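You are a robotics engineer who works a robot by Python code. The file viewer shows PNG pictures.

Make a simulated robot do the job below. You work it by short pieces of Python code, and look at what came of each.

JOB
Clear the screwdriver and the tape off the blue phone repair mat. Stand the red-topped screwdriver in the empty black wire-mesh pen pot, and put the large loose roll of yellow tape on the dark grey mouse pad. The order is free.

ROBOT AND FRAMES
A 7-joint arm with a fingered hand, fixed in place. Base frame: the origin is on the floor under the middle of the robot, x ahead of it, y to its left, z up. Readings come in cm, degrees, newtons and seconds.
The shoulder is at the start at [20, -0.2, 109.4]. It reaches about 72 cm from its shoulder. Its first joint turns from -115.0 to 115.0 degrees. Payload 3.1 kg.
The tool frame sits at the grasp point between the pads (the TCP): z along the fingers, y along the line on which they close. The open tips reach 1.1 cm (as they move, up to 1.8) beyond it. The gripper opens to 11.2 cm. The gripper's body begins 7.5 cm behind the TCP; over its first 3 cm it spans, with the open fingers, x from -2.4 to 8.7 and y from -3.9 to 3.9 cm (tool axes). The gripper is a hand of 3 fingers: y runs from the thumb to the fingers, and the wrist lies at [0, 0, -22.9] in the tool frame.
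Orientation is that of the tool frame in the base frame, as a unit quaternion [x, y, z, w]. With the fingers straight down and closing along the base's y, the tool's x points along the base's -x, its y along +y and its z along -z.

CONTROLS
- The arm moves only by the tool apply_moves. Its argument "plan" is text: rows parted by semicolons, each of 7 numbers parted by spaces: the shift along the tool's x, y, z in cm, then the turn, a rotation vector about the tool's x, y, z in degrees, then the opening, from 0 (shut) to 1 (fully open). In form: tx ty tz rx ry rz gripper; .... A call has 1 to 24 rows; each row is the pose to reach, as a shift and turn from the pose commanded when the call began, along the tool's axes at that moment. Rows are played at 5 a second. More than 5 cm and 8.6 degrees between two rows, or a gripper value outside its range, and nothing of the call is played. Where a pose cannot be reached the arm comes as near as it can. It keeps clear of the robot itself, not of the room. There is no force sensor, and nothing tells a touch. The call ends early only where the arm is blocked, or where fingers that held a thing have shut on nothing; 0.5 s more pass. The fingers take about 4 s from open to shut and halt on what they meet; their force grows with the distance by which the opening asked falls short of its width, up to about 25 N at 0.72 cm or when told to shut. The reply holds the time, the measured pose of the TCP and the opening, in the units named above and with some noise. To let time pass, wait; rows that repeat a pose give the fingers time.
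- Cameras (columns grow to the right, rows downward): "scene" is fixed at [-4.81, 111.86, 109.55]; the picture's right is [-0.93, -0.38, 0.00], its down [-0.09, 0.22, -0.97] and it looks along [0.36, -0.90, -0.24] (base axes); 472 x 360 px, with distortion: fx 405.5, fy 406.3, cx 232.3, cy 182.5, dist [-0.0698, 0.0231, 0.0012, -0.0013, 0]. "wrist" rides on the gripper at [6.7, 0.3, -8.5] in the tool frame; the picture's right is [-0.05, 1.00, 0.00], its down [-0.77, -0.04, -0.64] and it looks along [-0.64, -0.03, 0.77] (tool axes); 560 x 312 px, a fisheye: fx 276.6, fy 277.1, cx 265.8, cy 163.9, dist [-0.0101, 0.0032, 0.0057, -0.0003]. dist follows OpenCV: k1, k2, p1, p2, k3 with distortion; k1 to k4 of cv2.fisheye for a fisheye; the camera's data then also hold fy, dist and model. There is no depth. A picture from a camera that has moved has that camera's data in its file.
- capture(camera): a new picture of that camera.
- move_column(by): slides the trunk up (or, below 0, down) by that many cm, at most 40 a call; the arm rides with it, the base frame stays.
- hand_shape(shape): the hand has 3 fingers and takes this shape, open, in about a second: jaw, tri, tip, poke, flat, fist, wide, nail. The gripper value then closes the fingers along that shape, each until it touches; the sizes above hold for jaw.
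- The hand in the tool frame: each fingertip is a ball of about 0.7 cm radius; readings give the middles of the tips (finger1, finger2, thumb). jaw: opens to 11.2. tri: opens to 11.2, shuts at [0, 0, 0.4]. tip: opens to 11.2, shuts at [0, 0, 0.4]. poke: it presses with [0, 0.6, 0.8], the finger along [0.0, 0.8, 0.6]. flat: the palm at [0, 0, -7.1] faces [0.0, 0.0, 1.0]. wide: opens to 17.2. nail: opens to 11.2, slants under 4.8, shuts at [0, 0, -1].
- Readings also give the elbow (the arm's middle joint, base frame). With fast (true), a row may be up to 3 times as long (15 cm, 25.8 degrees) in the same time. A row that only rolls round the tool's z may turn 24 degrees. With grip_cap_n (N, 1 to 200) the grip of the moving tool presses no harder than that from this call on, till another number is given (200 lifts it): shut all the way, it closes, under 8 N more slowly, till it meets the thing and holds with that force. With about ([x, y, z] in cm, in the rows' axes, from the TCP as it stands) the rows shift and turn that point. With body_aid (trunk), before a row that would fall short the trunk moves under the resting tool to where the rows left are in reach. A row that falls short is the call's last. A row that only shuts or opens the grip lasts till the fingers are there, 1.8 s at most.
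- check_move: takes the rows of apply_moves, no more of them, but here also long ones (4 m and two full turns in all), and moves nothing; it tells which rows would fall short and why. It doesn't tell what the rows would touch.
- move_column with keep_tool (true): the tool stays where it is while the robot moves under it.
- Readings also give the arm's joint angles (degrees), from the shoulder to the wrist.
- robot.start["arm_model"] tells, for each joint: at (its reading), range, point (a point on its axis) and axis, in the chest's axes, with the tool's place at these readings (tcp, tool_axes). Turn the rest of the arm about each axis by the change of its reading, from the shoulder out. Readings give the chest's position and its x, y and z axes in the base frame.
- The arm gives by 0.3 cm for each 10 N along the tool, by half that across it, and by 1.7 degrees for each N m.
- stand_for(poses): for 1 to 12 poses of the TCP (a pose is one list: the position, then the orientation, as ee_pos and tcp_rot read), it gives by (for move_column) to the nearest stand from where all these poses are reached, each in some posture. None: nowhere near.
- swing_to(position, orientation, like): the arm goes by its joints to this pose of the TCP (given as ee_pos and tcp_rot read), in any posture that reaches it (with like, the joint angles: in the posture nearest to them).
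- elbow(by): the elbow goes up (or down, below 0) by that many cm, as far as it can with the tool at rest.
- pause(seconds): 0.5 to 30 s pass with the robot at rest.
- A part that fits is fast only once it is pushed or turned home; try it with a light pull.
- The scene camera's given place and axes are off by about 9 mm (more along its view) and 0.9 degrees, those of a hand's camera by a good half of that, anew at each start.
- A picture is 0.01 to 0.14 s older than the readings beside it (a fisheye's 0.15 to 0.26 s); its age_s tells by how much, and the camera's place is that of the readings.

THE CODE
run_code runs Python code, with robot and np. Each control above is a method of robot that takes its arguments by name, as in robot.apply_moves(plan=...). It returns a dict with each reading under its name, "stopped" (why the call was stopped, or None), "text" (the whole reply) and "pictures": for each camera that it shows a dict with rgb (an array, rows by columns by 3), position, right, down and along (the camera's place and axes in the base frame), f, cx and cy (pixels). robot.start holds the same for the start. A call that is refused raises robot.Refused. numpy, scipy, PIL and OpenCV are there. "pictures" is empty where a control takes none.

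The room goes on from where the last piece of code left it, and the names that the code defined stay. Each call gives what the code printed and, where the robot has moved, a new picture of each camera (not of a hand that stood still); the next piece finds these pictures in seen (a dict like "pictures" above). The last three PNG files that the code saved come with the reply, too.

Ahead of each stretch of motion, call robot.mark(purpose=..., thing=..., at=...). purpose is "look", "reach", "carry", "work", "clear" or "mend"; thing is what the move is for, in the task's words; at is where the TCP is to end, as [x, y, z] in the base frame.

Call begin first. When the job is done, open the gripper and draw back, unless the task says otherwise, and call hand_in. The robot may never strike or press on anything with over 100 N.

Request:
begin()

```text
The code runs in /workdir/runs/start0.
clock: 0.0
ee_pos: [39.75, 14.04, 107.74]
tcp_rot: [-0.001, 1.0, 0.0, -0.001]
gripper_width: 11.21
shape: jaw
fingertips: [[1.0, 6.13, 0.5], [-1.05, 6.2, 0.54], [0.03, -6.35, 0.39]]
joint angles: [0.8, -36.2, -4.0, 113.5, 0.0, 70.6, -54.6]
elbow: [21.28, 0.61, 134.77]
trunk travel left (down, up): [-69.1, 29.9]
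chest position: [0.13, 0.13, 111.3]
chest axes: [[1.0, 0.0004, -0.0011], [-0.0004, 1.0, -0.0015], [0.0011, 0.0015, 1.0]]
at 0 s; pictures: scene, wrist
```

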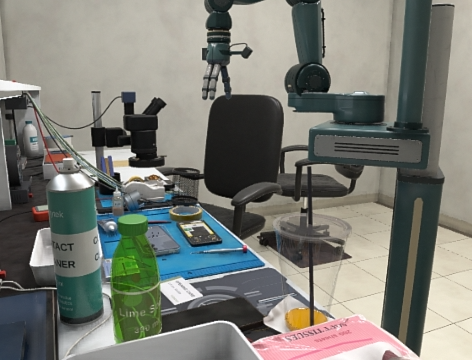

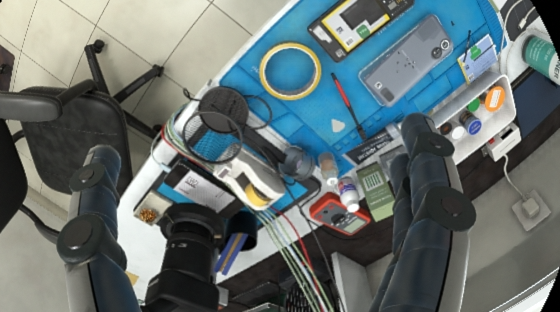

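```python
from PIL import Image
import cv2
s=robot.start
print({k:v for k,v in s.items() if k not in('pictures','text')})
for k,p in s['pictures'].items():
    print(k,{a:b for a,b in p.items() if a!='rgb'})
    Image.fromarray(p['rgb']).resize((p['rgb'].shape[1]*3,p['rgb'].shape[0]*3),Image.LANCZOS).save(k+'0.png')
```

```text
{'stopped': None, 'clock': 0.0, 'ee_pos': [39.75, 14.04, 107.74], 'tcp_rot': [-0.001, 1.0, 0.0, -0.001], 'gripper_width': 11.21, 'shape': 'jaw', 'fingertips': [[1.0, 6.13, 0.5], [-1.05, 6.2, 0.54], [0.03, -6.35, 0.39]], 'joint angles': [0.8, -36.2, -4.0, 113.5, 0.0, 70.6, -54.6], 'elbow': [21.28, 0.61, 134.77], 'trunk travel left (down, up)': [-69.1, 29.9], 'chest position': [0.13, 0.13, 111.3], 'chest axes': [[1.0, 0.0004, -0.0011], [-0.0004, 1.0, -0.0015], [0.0011, 0.0015, 1.0]], 'arm_model': {'at': [0.81, -36.24, -4.04, 113.47, 0.03, 70.55, -54.62], 'range': [[-112.0, 112.0], [-135.0, 135.0], [-18.0, 155.0], [2.0, 147.0], [-164.0, 164.0], [-115.0, 115.0], [-172.0, 172.0]], 'point': [[5.89, -0.15, -9.98], [19.88, -0.36, -1.97], [19.87, -0.36, 0.03], [21.21, 0.58, 23.76], [27.7, 5.19, 24.51], [39.58, 13.65, 19.4], [39.59, 13.66, 12.4]], 'axis': [[0.0011, 0.0015, -1.0], [0.0011, 0.0015, -1.0], [-0.5797, 0.8148, 0.0005], [-0.5797, 0.8148, 0.0005], [0.7688, 0.5472, -0.331], [-0.5796, 0.8149, 0.0011], [0.0011, 0.0021, -1.0]], 'slides': [False, False, False, False, False, False, False], 'tcp': [39.6, 13.69, -3.48], 'tool_axes': [[-1.0, -0.0006, -0.0011], [-0.0006, 1.0, 0.0021], [0.0011, 0.0021, -1.0]]}}
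scene {'position': array([ -4.81, 111.86, 109.55]), 'right': array([-0.9268, -0.3755,  0.    ]), 'down': array([-0.09  ,  0.2221, -0.9709]), 'along': array([ 0.3645, -0.8998, -0.2397]), 'f': 405.5, 'cx': 232.3, 'cy': 182.5, 'fy': 406.3, 'dist': array([-0.0698,  0.0231,  0.0012, -0.0013,  0.    ]), 'model': 'radial', 'age_s': 0.076}
wrist {'position': array([ 33.11,  14.37, 116.17]), 'right': array([ 0.0469,  0.9989, -0.0012]), 'down': array([ 0.7711, -0.0355,  0.6357]), 'along': array([ 0.6349, -0.0308, -0.7719]), 'f': 276.6, 'cx': 265.8, 'cy': 163.9, 'fy': 277.1, 'dist': array([-0.0101,  0.0032,  0.0057, -0.0003]), 'model': 'fisheye', 'age_s': 0.224}
at 0 s; pictures: scene0.png, wrist0.png
```

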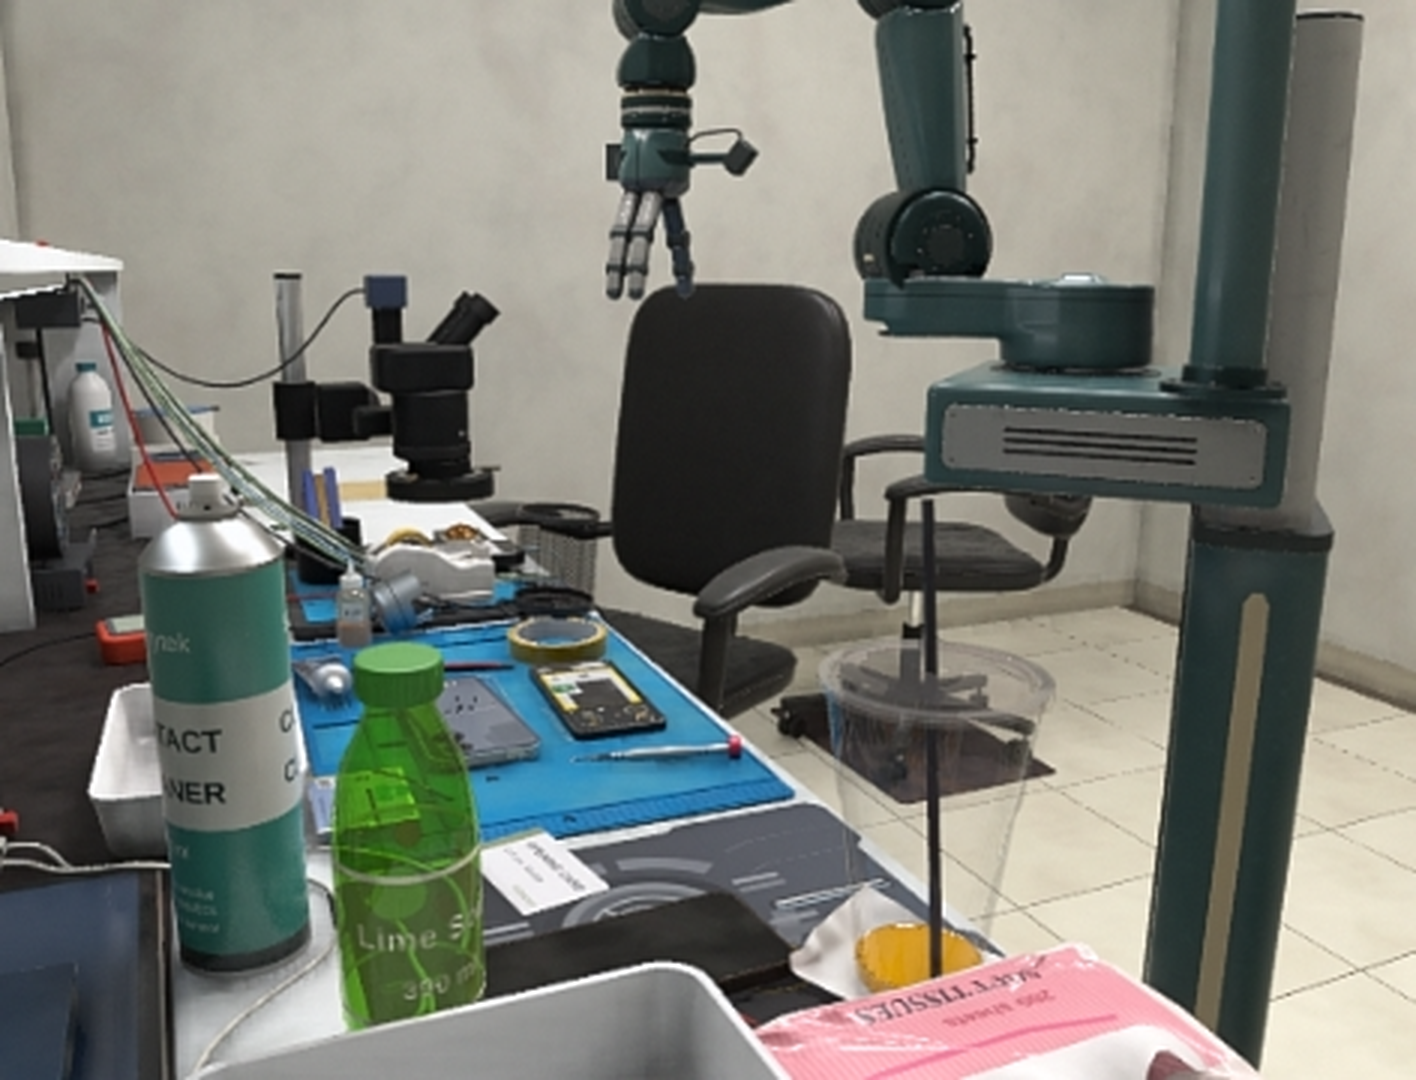

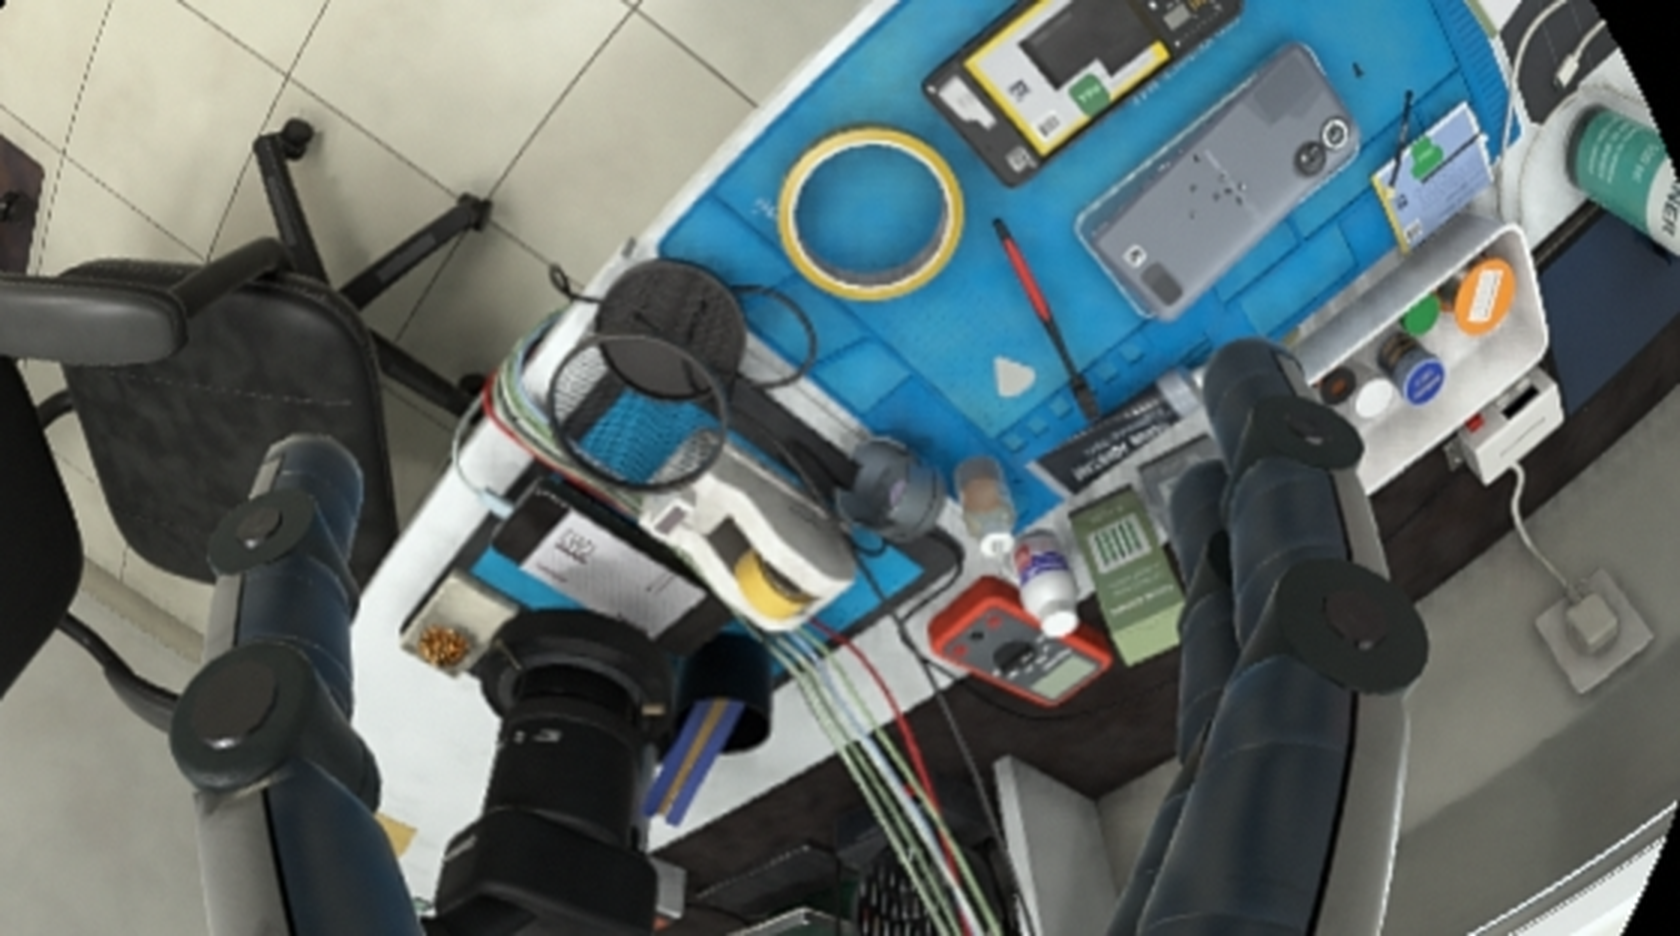

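```python
from scipy.spatial.transform import Rotation as R
def Kof(p): return np.array([[p['f'],0,p['cx']],[0,p['fy'],p['cy']],[0,0,1.]])
def Rof(p): return np.stack([p['right'],p['down'],p['along']],1)
def ray(p,u,v):
    pt=np.array([[[u,v]]],float)
    if p['model']=='fisheye': n=cv2.fisheye.undistortPoints(pt,Kof(p),np.array(p['dist']))[0,0]
    else: n=cv2.undistortPoints(pt,Kof(p),np.array(p['dist']))[0,0]
    d=Rof(p)@np.array([n[0],n[1],1]); return np.array(p['position'],float),d/np.linalg.norm(d)
def onz(p,u,v,z):
    o,d=ray(p,u,v); return o+d*(z-o[2])/d[2]
def proj(p,X):
    X=np.atleast_2d(np.array(X,float)); c=(X-p['position'])@Rof(p)
    if p['model']=='fisheye':
        r=np.hypot(c[:,0],c[:,1]); th=np.arctan2(r,c[:,2]); k=p['dist']
        td=th*(1+k[0]*th**2+k[1]*th**4+k[2]*th**6+k[3]*th**8)
        return np.stack([p['cx']+p['f']*td*c[:,0]/np.maximum(r,1e-9),p['cy']+p['fy']*td*c[:,1]/np.maximum(r,1e-9)],1)
    return cv2.projectPoints(c.reshape(-1,1,3),np.zeros(3),np.zeros(3),Kof(p),np.array(p['dist']))[0].reshape(-1,2)
def tri(*obs):
    A=np.zeros((3,3));b=np.zeros(3);rs=[]
    for p,u,v in obs:
        o,d=ray(p,u,v);M=np.eye(3)-np.outer(d,d);A+=M;b+=M@o;rs.append((o,M))
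    X=np.linalg.solve(A,b); return X.round(2),[round(float(np.linalg.norm(M@(X-o))),2) for o,M in rs]
def crop(p,x0,y0,x1,y1,k,name):
    im=Image.fromarray(p['rgb'][y0:y1,x0:x1]).resize(((x1-x0)*k,(y1-y0)*k),Image.BICUBIC); im.save(name)
S0=s['pictures']['scene'];W0=s['pictures']['wrist']
f3=lambda u,v:((u+.5)/3-.5,(v+.5)/3-.5)
print('tape top',tri((S0,*f3(557,630)),(W0,*f3(871,214))))
print('pot top',tri((S0,*f3(560,513)),(W0,*f3(638,412))))
print('phone corner',tri((S0,*f3(530,670)),(W0,*f3(1015,187))))
print('phone corner2',tri((S0,*f3(607,660)),(W0,*f3(921,80))))
print('spudger end',tri((S0,*f3(513,666)),(W0,*f3(998,219))))
print('bottle top',tri((S0,*f3(351,565)),(W0,*f3(998,550))))
crop(S0,150,150,290,280,9,'a.png')
crop(S0,140,235,360,360,6,'b.png')
crop(W0,160,20,340,190,7,'c.png')
```

```text
tape top (array([47.94, 17.23, 75.36]), [0.33, 0.33])
pot top (array([53.86,  5.56, 83.73]), [0.55, 0.55])
phone corner (array([46.64, 24.94, 74.24]), [0.52, 0.52])
phone corner2 (array([41.25, 20.  , 74.12]), [0.13, 0.13])
spudger end (array([48.67, 24.2 , 74.07]), [0.42, 0.42])
bottle top (array([65.54, 24.14, 81.78]), [0.53, 0.53])
at 0 s; pictures: a.png, b.png, c.png
```

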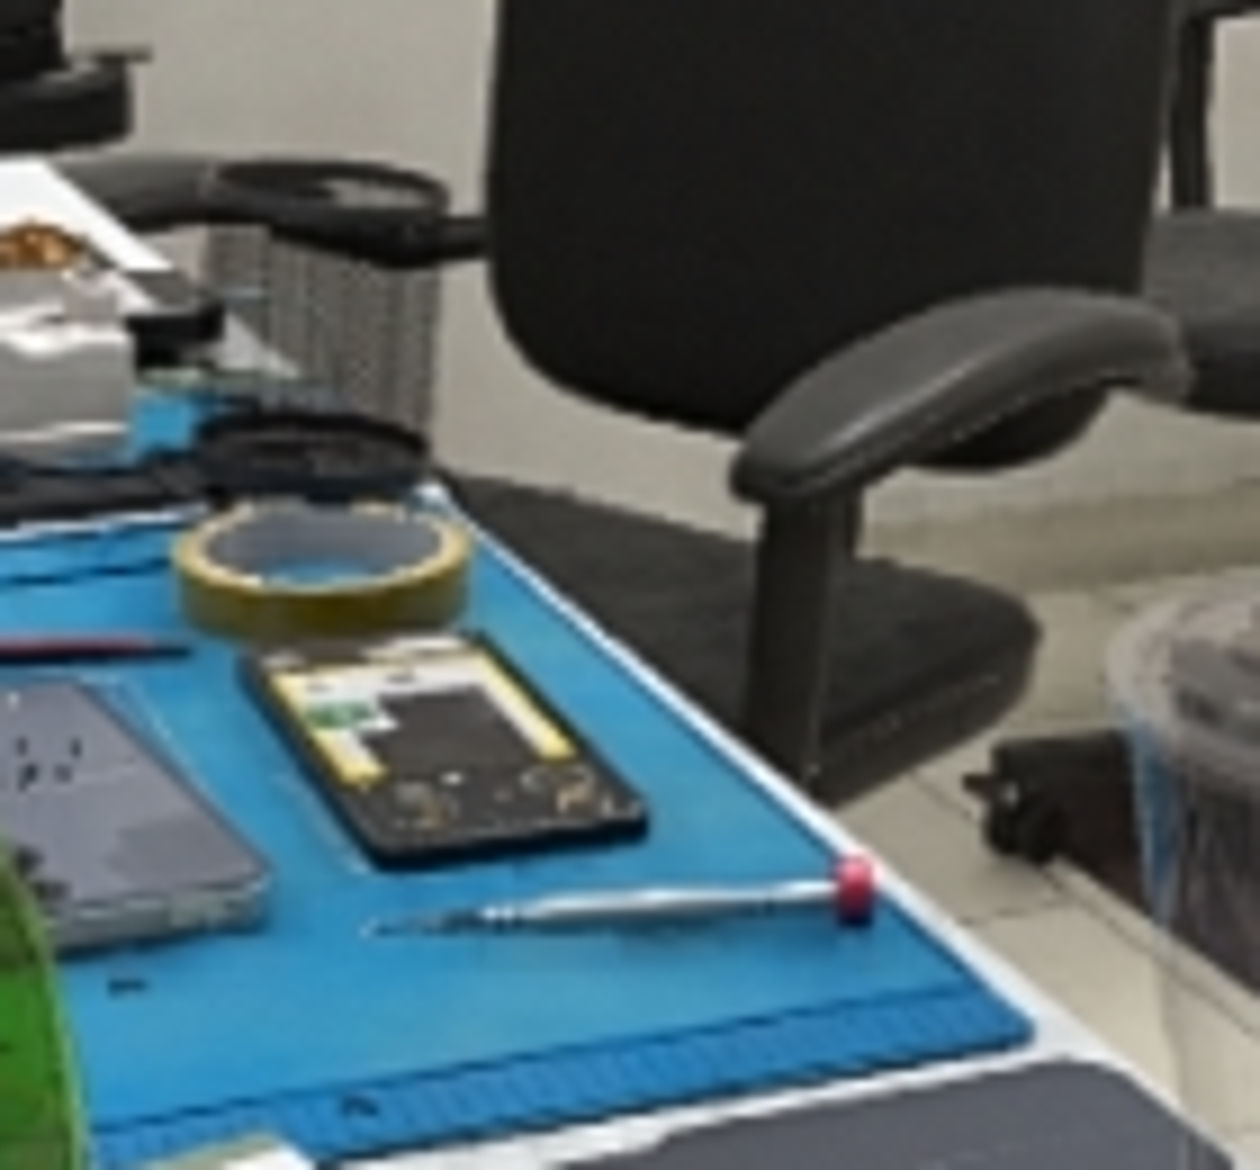

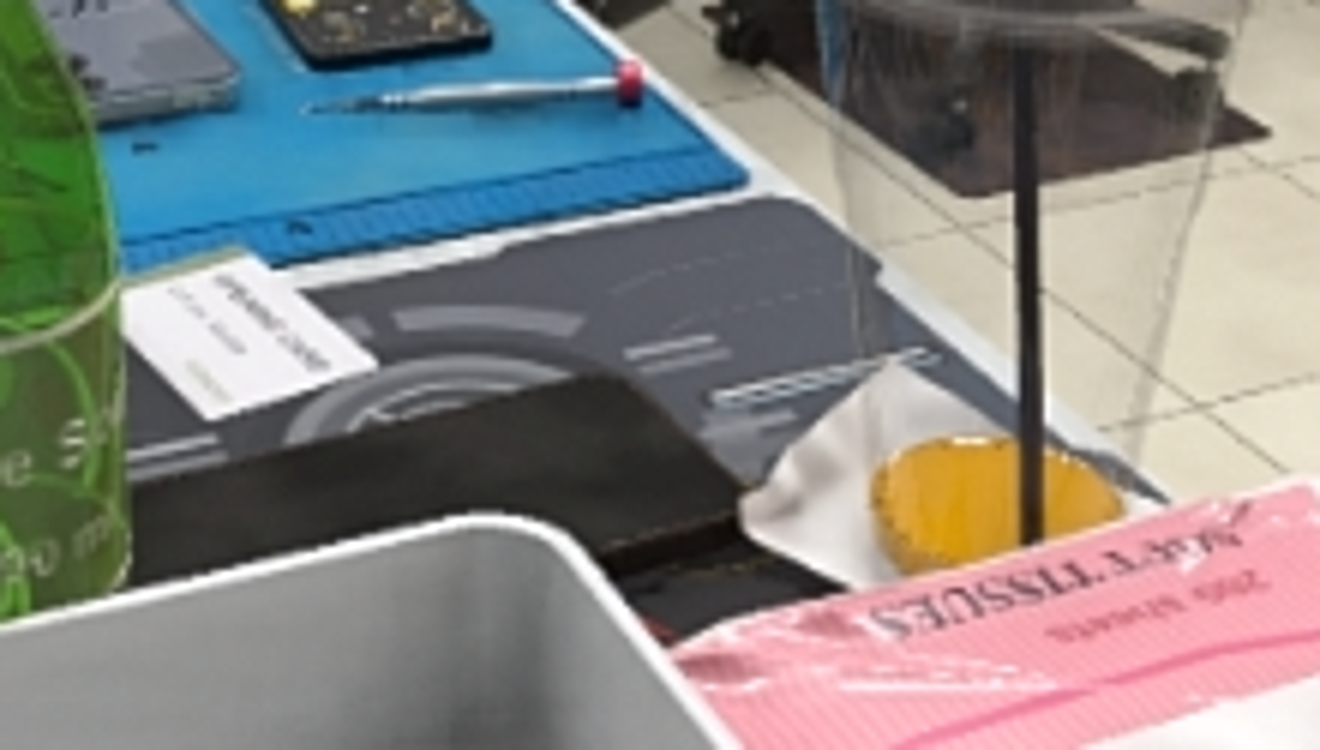

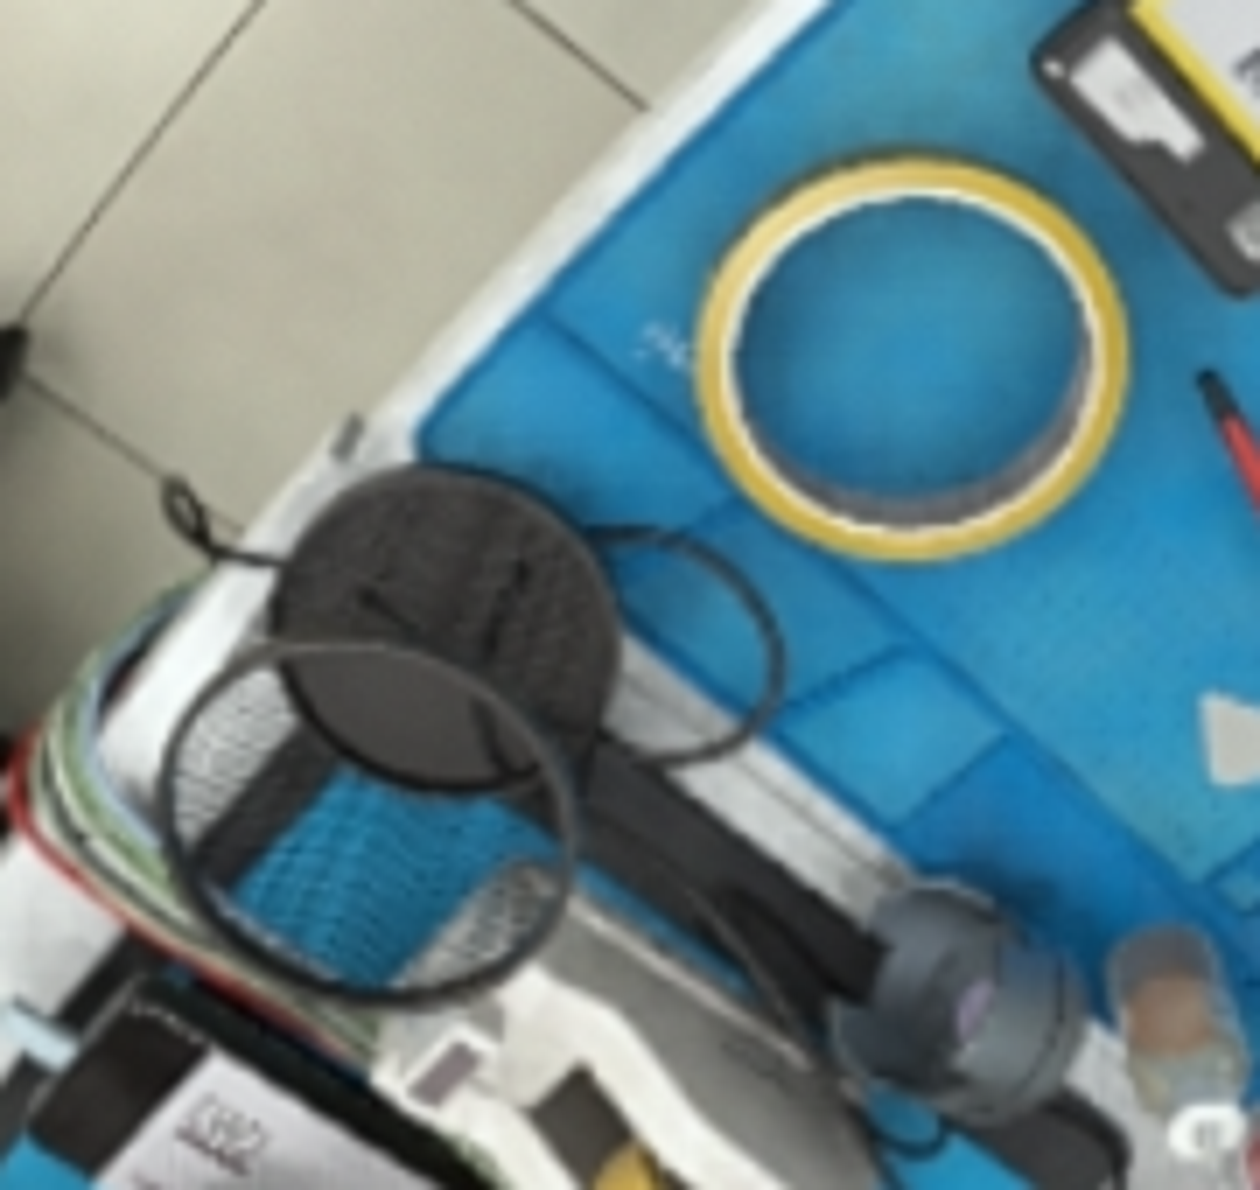

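```python
def plan(p,z,x0,x1,y0,y1,k,name,step=5,marks=()):
    # picture up = +x, left = +y
    xs=np.arange(x1,x0,-1/k);ys=np.arange(y1,y0,-1/k)
    Y,X=np.meshgrid(ys,xs)
    P=np.stack([X.ravel(),Y.ravel(),np.full(X.size,z)],1)
    uv=proj(p,P).astype(np.float32).reshape(*X.shape,2)
    im=cv2.remap(p['rgb'],uv[...,0],uv[...,1],cv2.INTER_CUBIC)
    ov=im.copy()
    for x in np.arange(np.ceil(x0/step)*step,x1,step):
        r=int((x1-x)*k);cv2.line(ov,(0,r),(im.shape[1],r),(255,255,255),1)
    for y in np.arange(np.ceil(y0/step)*step,y1,step):
        c=int((y1-y)*k);cv2.line(ov,(c,0),(c,im.shape[0]),(255,255,255),1)
    im=cv2.addWeighted(im,.75,ov,.25,0)
    for x in np.arange(np.ceil(x0/step)*step,x1,step):
        cv2.putText(im,'x%g'%x,(2,int((x1-x)*k)-2),0,.45,(255,60,60),1)
    for y in np.arange(np.ceil(y0/step)*step,y1,step):
        cv2.putText(im,'y%g'%y,(int((y1-y)*k)+2,12),0,.45,(255,60,60),1)
    for m in marks: cv2.circle(im,(int((y1-m[1])*k),int((x1-m[0])*k)),int((m[2] if len(m)>2 else .15)*k),(255,0,255),1)
    Image.fromarray(im).save(name)
plan(S0,73.5,0,70,-5,80,14,'a.png')
plan(W0,73.5,25,80,-15,65,14,'b.png')
c=lambda u,v,x0=150,y0=150,k=9:(x0+(u+.5)/k-.5,y0+(v+.5)/k-.5)
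print('sd tip',onz(S0,*c(365,930),73.8),'cap',onz(S0,*c(872,886),74.2))
```

```text
sd tip [34.20201302 39.86153809 73.8       ] cap [23.50642291 33.65168027 74.2       ]
at 0 s; pictures: a.png, b.png
```

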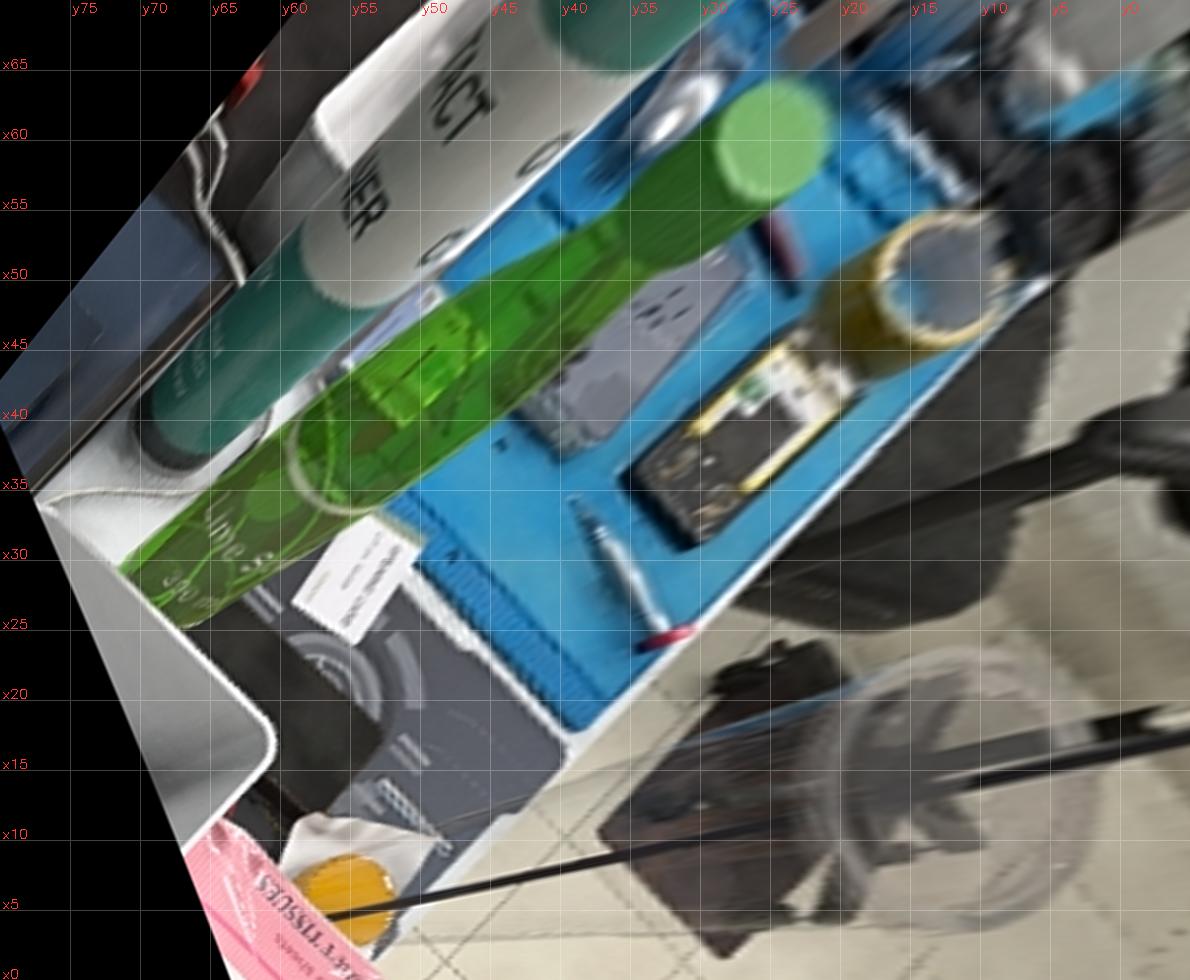

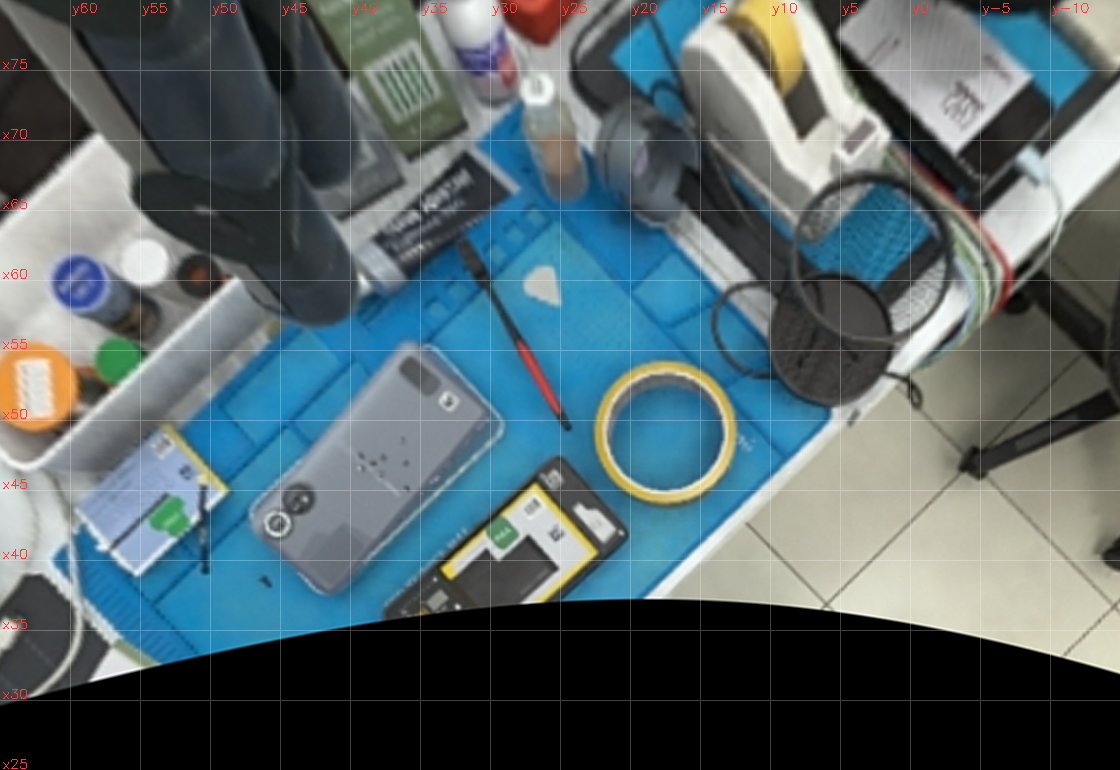

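```python
R0=R.from_quat([0,1,0,0])
def ori(yaw,pitch=0):
    # pitch: fingers swing from straight down toward the heading (tool -x side)... positive = away from camera side
    return R.from_euler('z',yaw,degrees=True)*R.from_euler('y',-pitch,degrees=True)*R0
cmd={'p':np.array(s['ee_pos'],float),'R':R.from_quat(s['tcp_rot']),'g':1.0}
log=[]
def rows_of(poses):
    out=[]
    for p,Rr,g in poses:
        t=cmd['R'].inv().apply(np.array(p)-cmd['p']); rv=(cmd['R'].inv()*Rr).as_rotvec(degrees=True)
        out.append(' '.join('%.3f'%v for v in (*t,*rv,g)))
    return '; '.join(out)
def show(r):
    print({k:r[k] for k in ('stopped','clock','ee_pos','tcp_rot','gripper_width','fingertips','joint angles','elbow','chest position') if k in r})
def play(poses,**kw):
    r=robot.apply_moves(plan=rows_of(poses),**kw)
    cmd['p']=np.array(poses[-1][0],float);cmd['R']=poses[-1][1];cmd['g']=poses[-1][2]
    log.append(r);show(r)
    print('err',(np.array(r['ee_pos'])-cmd['p']).round(2),(R.from_quat(r['tcp_rot'])*cmd['R'].inv()).as_rotvec(degrees=True).round(2))
    return r
def ease(t): return t*t*(3-2*t)
def line(p,Rr=None,g=None,n=8,p0=None,R0_=None,g0=None):
    p0=cmd['p'] if p0 is None else np.array(p0,float);Ra=cmd['R'] if R0_ is None else R0_;g0=cmd['g'] if g0 is None else g0
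    Rr=Ra if Rr is None else Rr; g=g0 if g is None else g
    rv=(Ra.inv()*Rr).as_rotvec()
    return [(p0+(np.array(p)-p0)*ease(i/n),Ra*R.from_rotvec(rv*ease(i/n)),g0+(g-g0)*i/n) for i in range(1,n+1)]
def steps(poses):
    pp=[(cmd['p'],cmd['R'],0)]+list(poses)
    return round(max(np.linalg.norm(np.array(b[0])-a[0]) for a,b in zip(pp,pp[1:])),2),round(max(np.degrees((a[1].inv()*b[1]).magnitude()) for a,b in zip(pp,pp[1:])),2)
ps=line([48.2,17.3,85],ori(-42),n=11);print(steps(ps))
print(robot.check_move(plan=rows_of(ps+[([48.2,17.3,74.8],ori(-42),1)]))['text'])
robot.mark(purpose='reach',thing='large loose roll of yellow tape',at=[48.2,17.3,74.9])
r=play(ps)
```

```text
(np.float64(3.33), np.float64(5.73))
every row is in reach
fingertips at the last pose, as now bent (base frame): [[51.7, 22.4, 74.4], [53.2, 21.1, 74.4], [44.0, 12.5, 74.5]]
{'stopped': None, 'clock': 3.2, 'ee_pos': [48.33, 17.02, 85.26], 'tcp_rot': [0.358, 0.934, 0.002, 0.001], 'gripper_width': 11.21, 'fingertips': [[1.0, 6.13, 0.5], [-1.05, 6.2, 0.54], [0.03, -6.35, 0.39]], 'joint angles': [-5.3, -23.8, 42.3, 109.3, 0.0, 28.1, -18.9], 'elbow': [36.06, 10.03, 126.72], 'chest position': [0.1, 0.21, 111.41]}
err [ 0.13 -0.28  0.26] [ 0.17 -0.19  0.06]
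at 3 s; pictures: scene, wrist
```

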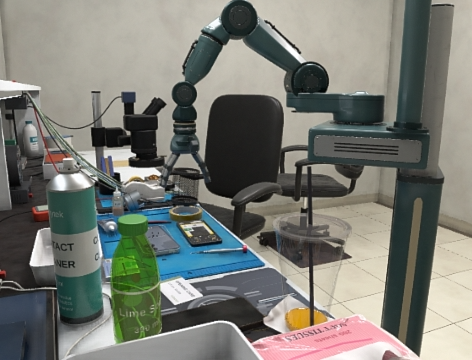

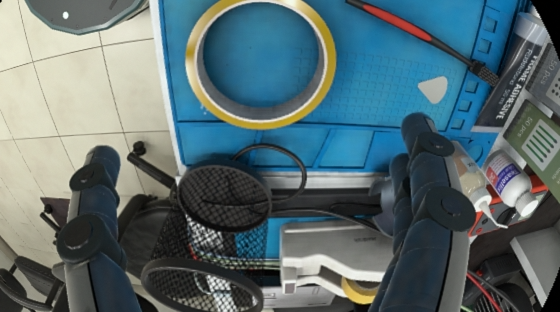

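```python
W1=seen['wrist'];S1=seen['scene']
print(W1['position'],r['text'])
crop(W1,120,0,460,312,4,'a.png')
crop(W0,160,20,400,190,6,'b.png')
plan(W1,75.5,38,68,-5,35,28,'c.png',step=2)
```

```text
[43.49 21.81 93.67] clock: 3.2
ee_pos: [48.33, 17.02, 85.26]
tcp_rot: [0.358, 0.934, 0.002, 0.001]
gripper_width: 11.21
shape: jaw
fingertips: [[1.0, 6.13, 0.5], [-1.05, 6.2, 0.54], [0.03, -6.35, 0.39]]
joint angles: [-5.3, -23.8, 42.3, 109.3, 0.0, 28.1, -18.9]
elbow: [36.06, 10.03, 126.72]
joints allow a turn about the tool's z of: [200.0, -160.0]
trunk travel left (down, up): [-69.1, 29.9]
chest position: [0.1, 0.21, 111.41]
chest axes: [[1.0, 0.0, -0.0018], [0.0, 1.0, -0.0019], [0.0018, 0.0019, 1.0]]
at 3 s; pictures: a.png, b.png, c.png
```

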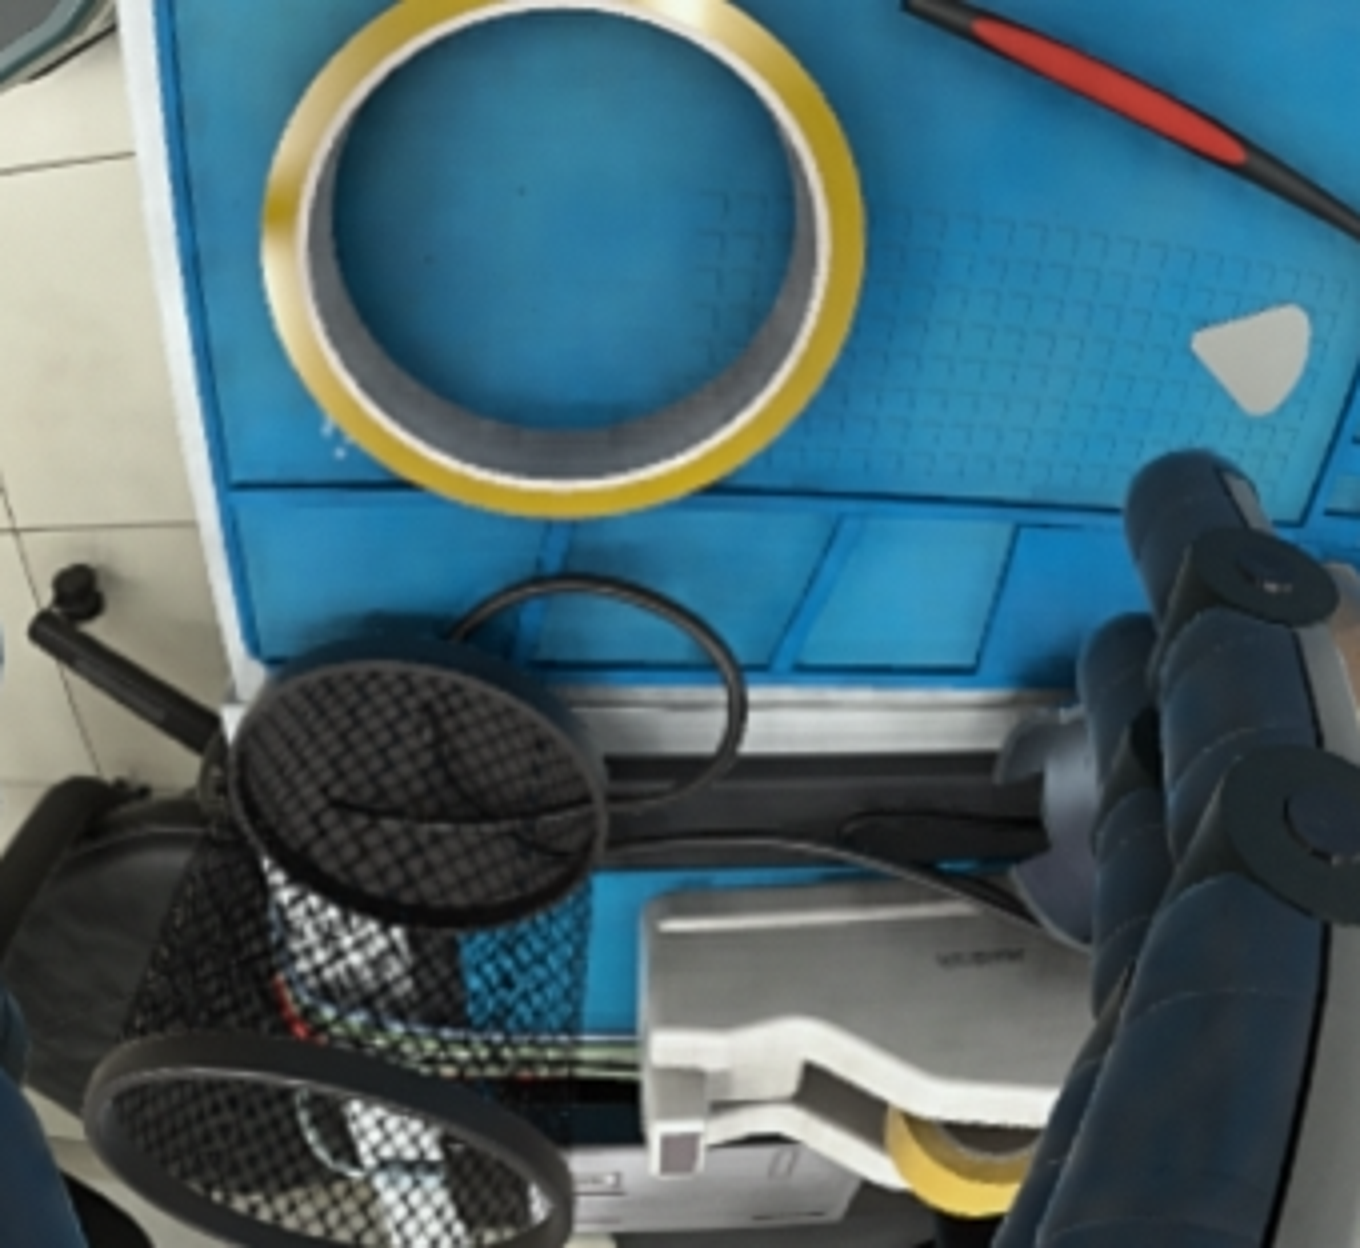

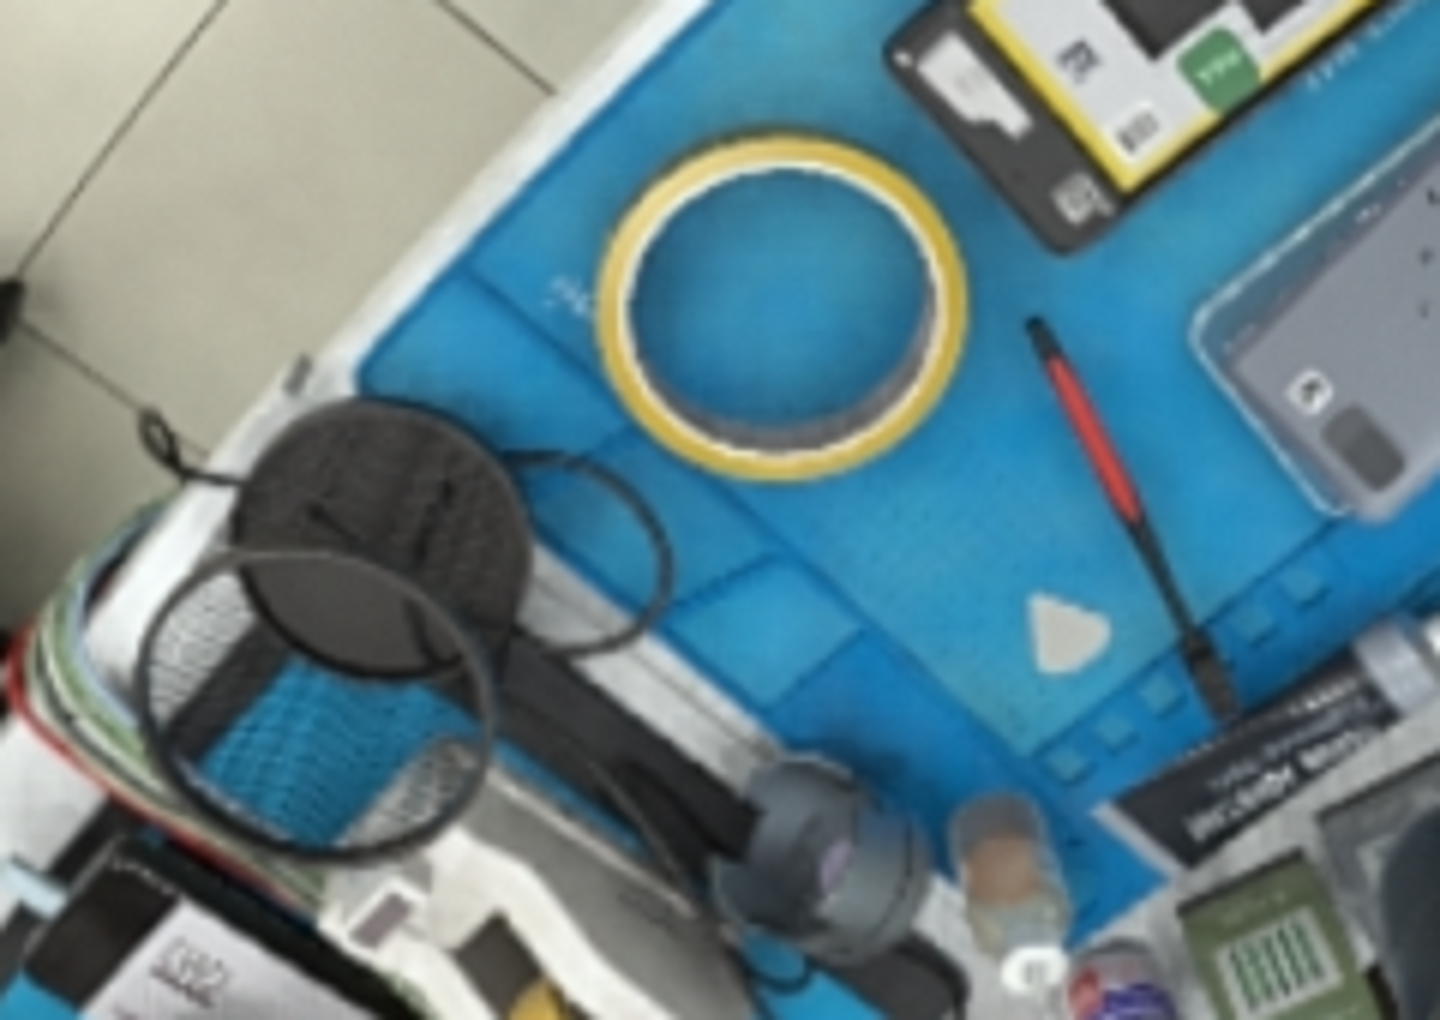

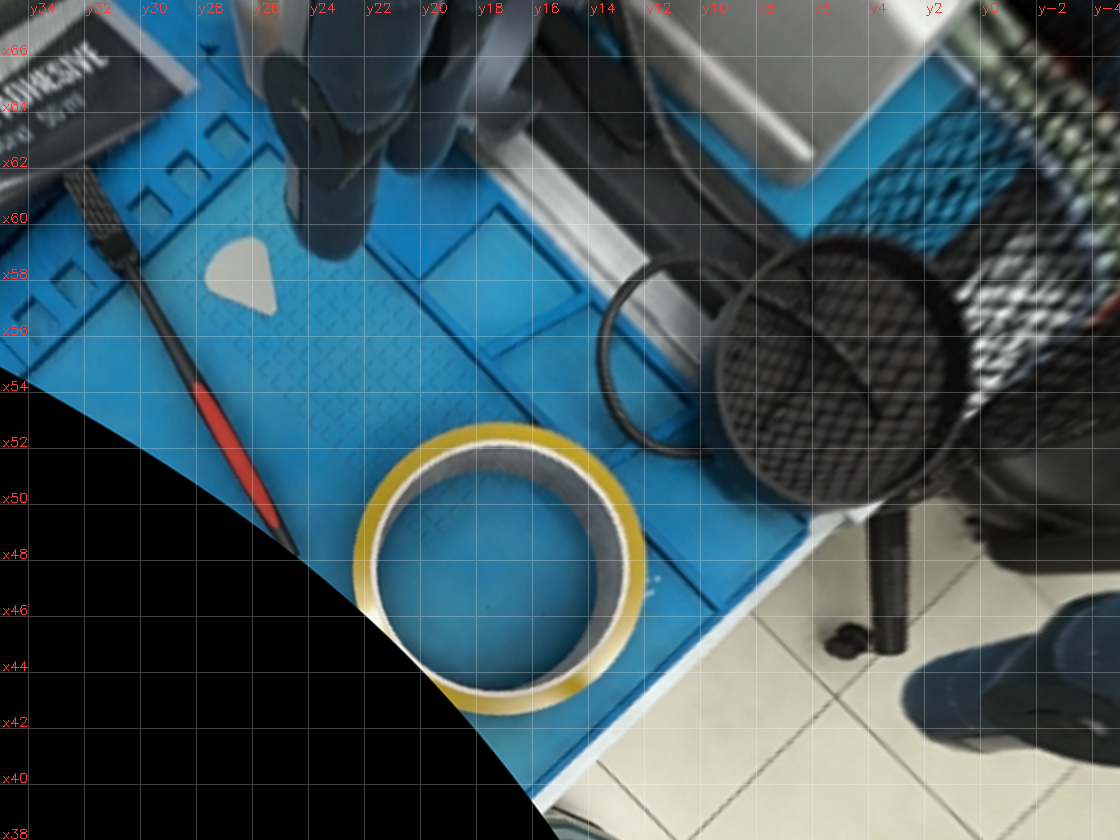

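```python
from scipy.optimize import least_squares
from scipy.ndimage import map_coordinates
a1=lambda u,v:c(u,v,120,0,4); a0=lambda u,v:c(u,v,160,20,6)
pairs={'pick tip':((1033,594),(1190,345)),'pick c':((1065,634),(1262,355)),'spudger end':((1033,317),(905,3)),'red0':((1052,358),(972,24)),'red1':((1132,519),(1245,158)),
'rib':((465,268),(231,485)),'rib2':((868,630),(1015,526)),'rib3':((1030,756),(1304,523)),'corner':((357,378),(250,662))}
for k,(p0,p1) in pairs.items(): print(k,tri((W0,*a0(*p0)),(W1,*a1(*p1))))
def ring_edge(p,cx,cy,z,r0,r1,fn,n=72):
    img=fn(p['rgb'].astype(float));pts=[]
    for a in np.linspace(0,2*np.pi,n,endpoint=False):
        rs=np.linspace(r0,r1,80);P=np.stack([cx+rs*np.cos(a),cy+rs*np.sin(a),np.full(80,z)],1);uv=proj(p,P)
        if uv[:,1].min()<1 or uv[:,1].max()>310: continue
        v=map_coordinates(img,[uv[:,1],uv[:,0]],order=1)
        i0=np.argmax(v);th=(v[i0]+v[-1])/2
        j=i0+np.argmax(v[i0:]<th)
        if v[i0]-v[-1]>80: pts.append(uv[j])
    return np.array(pts)
e0=ring_edge(W0,49.1,17.5,73.5,4.4,5.8,lambda I:I[...,0]);e1=ring_edge(W1,47.7,17.2,75.5,4.8,5.8,lambda I:I[...,0])
def fitc(obs,x0):
    def f(x): return np.concatenate([[np.hypot(*(onz(p,u,v,x[2])[:2]-x[:2]))-x[3] for u,v in e] for p,e in obs])
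    o=least_squares(f,x0,loss='soft_l1',f_scale=.05);return o.x.round(2),np.std(o.fun).round(3)
print('tape',fitc([(W0,e0),(W1,e1)],[47,17,77,4.5]))
for z in (77,77.5,78):
  for p,e in ((W0,e0),(W1,e1)):
    P=np.array([onz(p,u,v,z)[:2] for u,v in e]);o=least_squares(lambda x:np.hypot(*(P-x[:2]).T)-x[2],[47,17,4.5]);print(z,o.x.round(2))
rim0=[a0(*q) for q in [(133,690),(160,600),(230,552),(300,545),(400,572),(470,640),(498,720),(470,805),(400,855),(320,865),(220,830),(160,770)]]
rim1=[a1(*q) for q in [(84,1105),(100,1160),(170,1215),(572,1205),(540,1140),(110,1065)]]
print('rim',fitc([(W0,rim0),(W1,rim1)],[53,6,85,4.2]))
b0=[a0(*q) for q in [(232,520),(270,440),(370,395),(470,432),(533,545),(490,640),(390,682),(280,630)]]
b1=[a1(*q) for q in [(228,770),(280,685),(400,658),(520,692),(607,810),(570,890),(450,925),(300,875)]]
print('base',fitc([(W0,b0),(W1,b1)],[53,6,76,4.2]))
```

```text
pick tip (array([58.58, 25.38, 73.06]), [0.22, 0.22])
pick c (array([59.86, 26.61, 73.3 ]), [0.34, 0.34])
spudger end (array([48.48, 24.27, 75.09]), [0.29, 0.29])
red0 (array([49.26, 24.73, 75.98]), [0.38, 0.38])
red1 (array([54.31, 27.59, 75.74]), [0.42, 0.42])
rib (array([46.41,  9.39, 75.6 ]), [0.26, 0.26])
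rib2 (array([58.63, 19.9 , 74.65]), [0.0, 0.0])
rib3 (array([63.13, 25.37, 75.13]), [0.27, 0.27])
corner (array([49.15,  6.27, 75.96]), [0.22, 0.22])
tape (array([47.77, 17.26, 77.03,  4.64]), np.float64(0.21))
77 [47.83 17.23  4.64]
77 [47.36 17.54  4.82]
77.5 [47.65 17.19  4.58]
77.5 [47.24 17.67  4.67]
78 [47.46 17.16  4.52]
78 [47.13 17.8   4.53]
rim (array([53.  ,  6.23, 86.29,  4.23]), np.float64(0.137))
base (array([53.65,  6.59, 77.2 ,  4.22]), np.float64(0.146))
at 3 s; pictures: none, as the robot has not moved
```

```python
caps=[robot.capture(camera='wrist') for i in range(6)]
for q in caps: print(q.get('ee_pos'),q.get('tcp_rot'),q['pictures']['wrist']['position'],q.get('fingertips'))
def avg(cam,n=6):
    qs=[robot.capture(camera=cam) for i in range(n)]
    p=dict(qs[0]['pictures'][cam]);p['rgb']=np.mean([q['pictures'][cam]['rgb'] for q in qs],0).round().astype(np.uint8)
    for k in('position','right','down','along'): p[k]=np.mean([q['pictures'][cam][k] for q in qs],0)
    return p
W1=avg('wrist');S1=avg('scene')
Rt=R.from_quat(r['tcp_rot']);pt=np.array(r['ee_pos'])
print(Rt.inv().apply(seen['wrist']['position']-pt),Rt.inv().apply(Rof(seen['wrist']).T))
def ball_overlay(p,Cs,rad,box,k,name,gain=1):
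    x0,y0,x1,y1=box
    im=np.array(Image.fromarray((255*(p['rgb'][y0:y1,x0:x1]/255.)**gain).astype(np.uint8)).resize(((x1-x0)*k,(y1-y0)*k),Image.BICUBIC))
    for C in Cs:
        d=C-p['position'];d/=np.linalg.norm(d);e=np.cross(d,[.3,.5,.1]);e/=np.linalg.norm(e);f=np.cross(d,e)
        a=np.linspace(0,2*np.pi,24);uv=proj(p,C+rad*(np.outer(np.cos(a),e)+np.outer(np.sin(a),f)))
        for u,v in uv: cv2.circle(im,(int((u-x0+.5)*k),int((v-y0+.5)*k)),1,(255,0,0),-1)
    Image.fromarray(im).save(name)
tips=pt+Rt.apply(r['fingertips'])
ball_overlay(W1,tips,.7,(50,90,480,260),3,'a.png',.6)
ball_overlay(S1,tips,.7,(150,110,230,200),12,'b.png',.6)
tips0=np.array(s['ee_pos'])+R.from_quat(s['tcp_rot']).apply(s['fingertips'])
ball_overlay(S0,tips0,.7,(185,25,265,115),12,'c.png',.6)
```

```text
None None [43.49 21.81 93.67] None
None None [43.49 21.81 93.67] None
None None [43.49 21.81 93.67] None
None None [43.49 21.81 93.67] None
None None [43.49 21.81 93.67] None
None None [43.49 21.81 93.67] None
[ 6.79797103  0.36521329 -8.41142135] [[-4.93680719e-02  9.98785908e-01  6.65781465e-04]
 [-7.70455485e-01 -3.76563813e-02 -6.36438177e-01]
 [-6.35582419e-01 -3.20070434e-02  7.71342257e-01]]
at 3 s; pictures: a.png, b.png, c.png
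```

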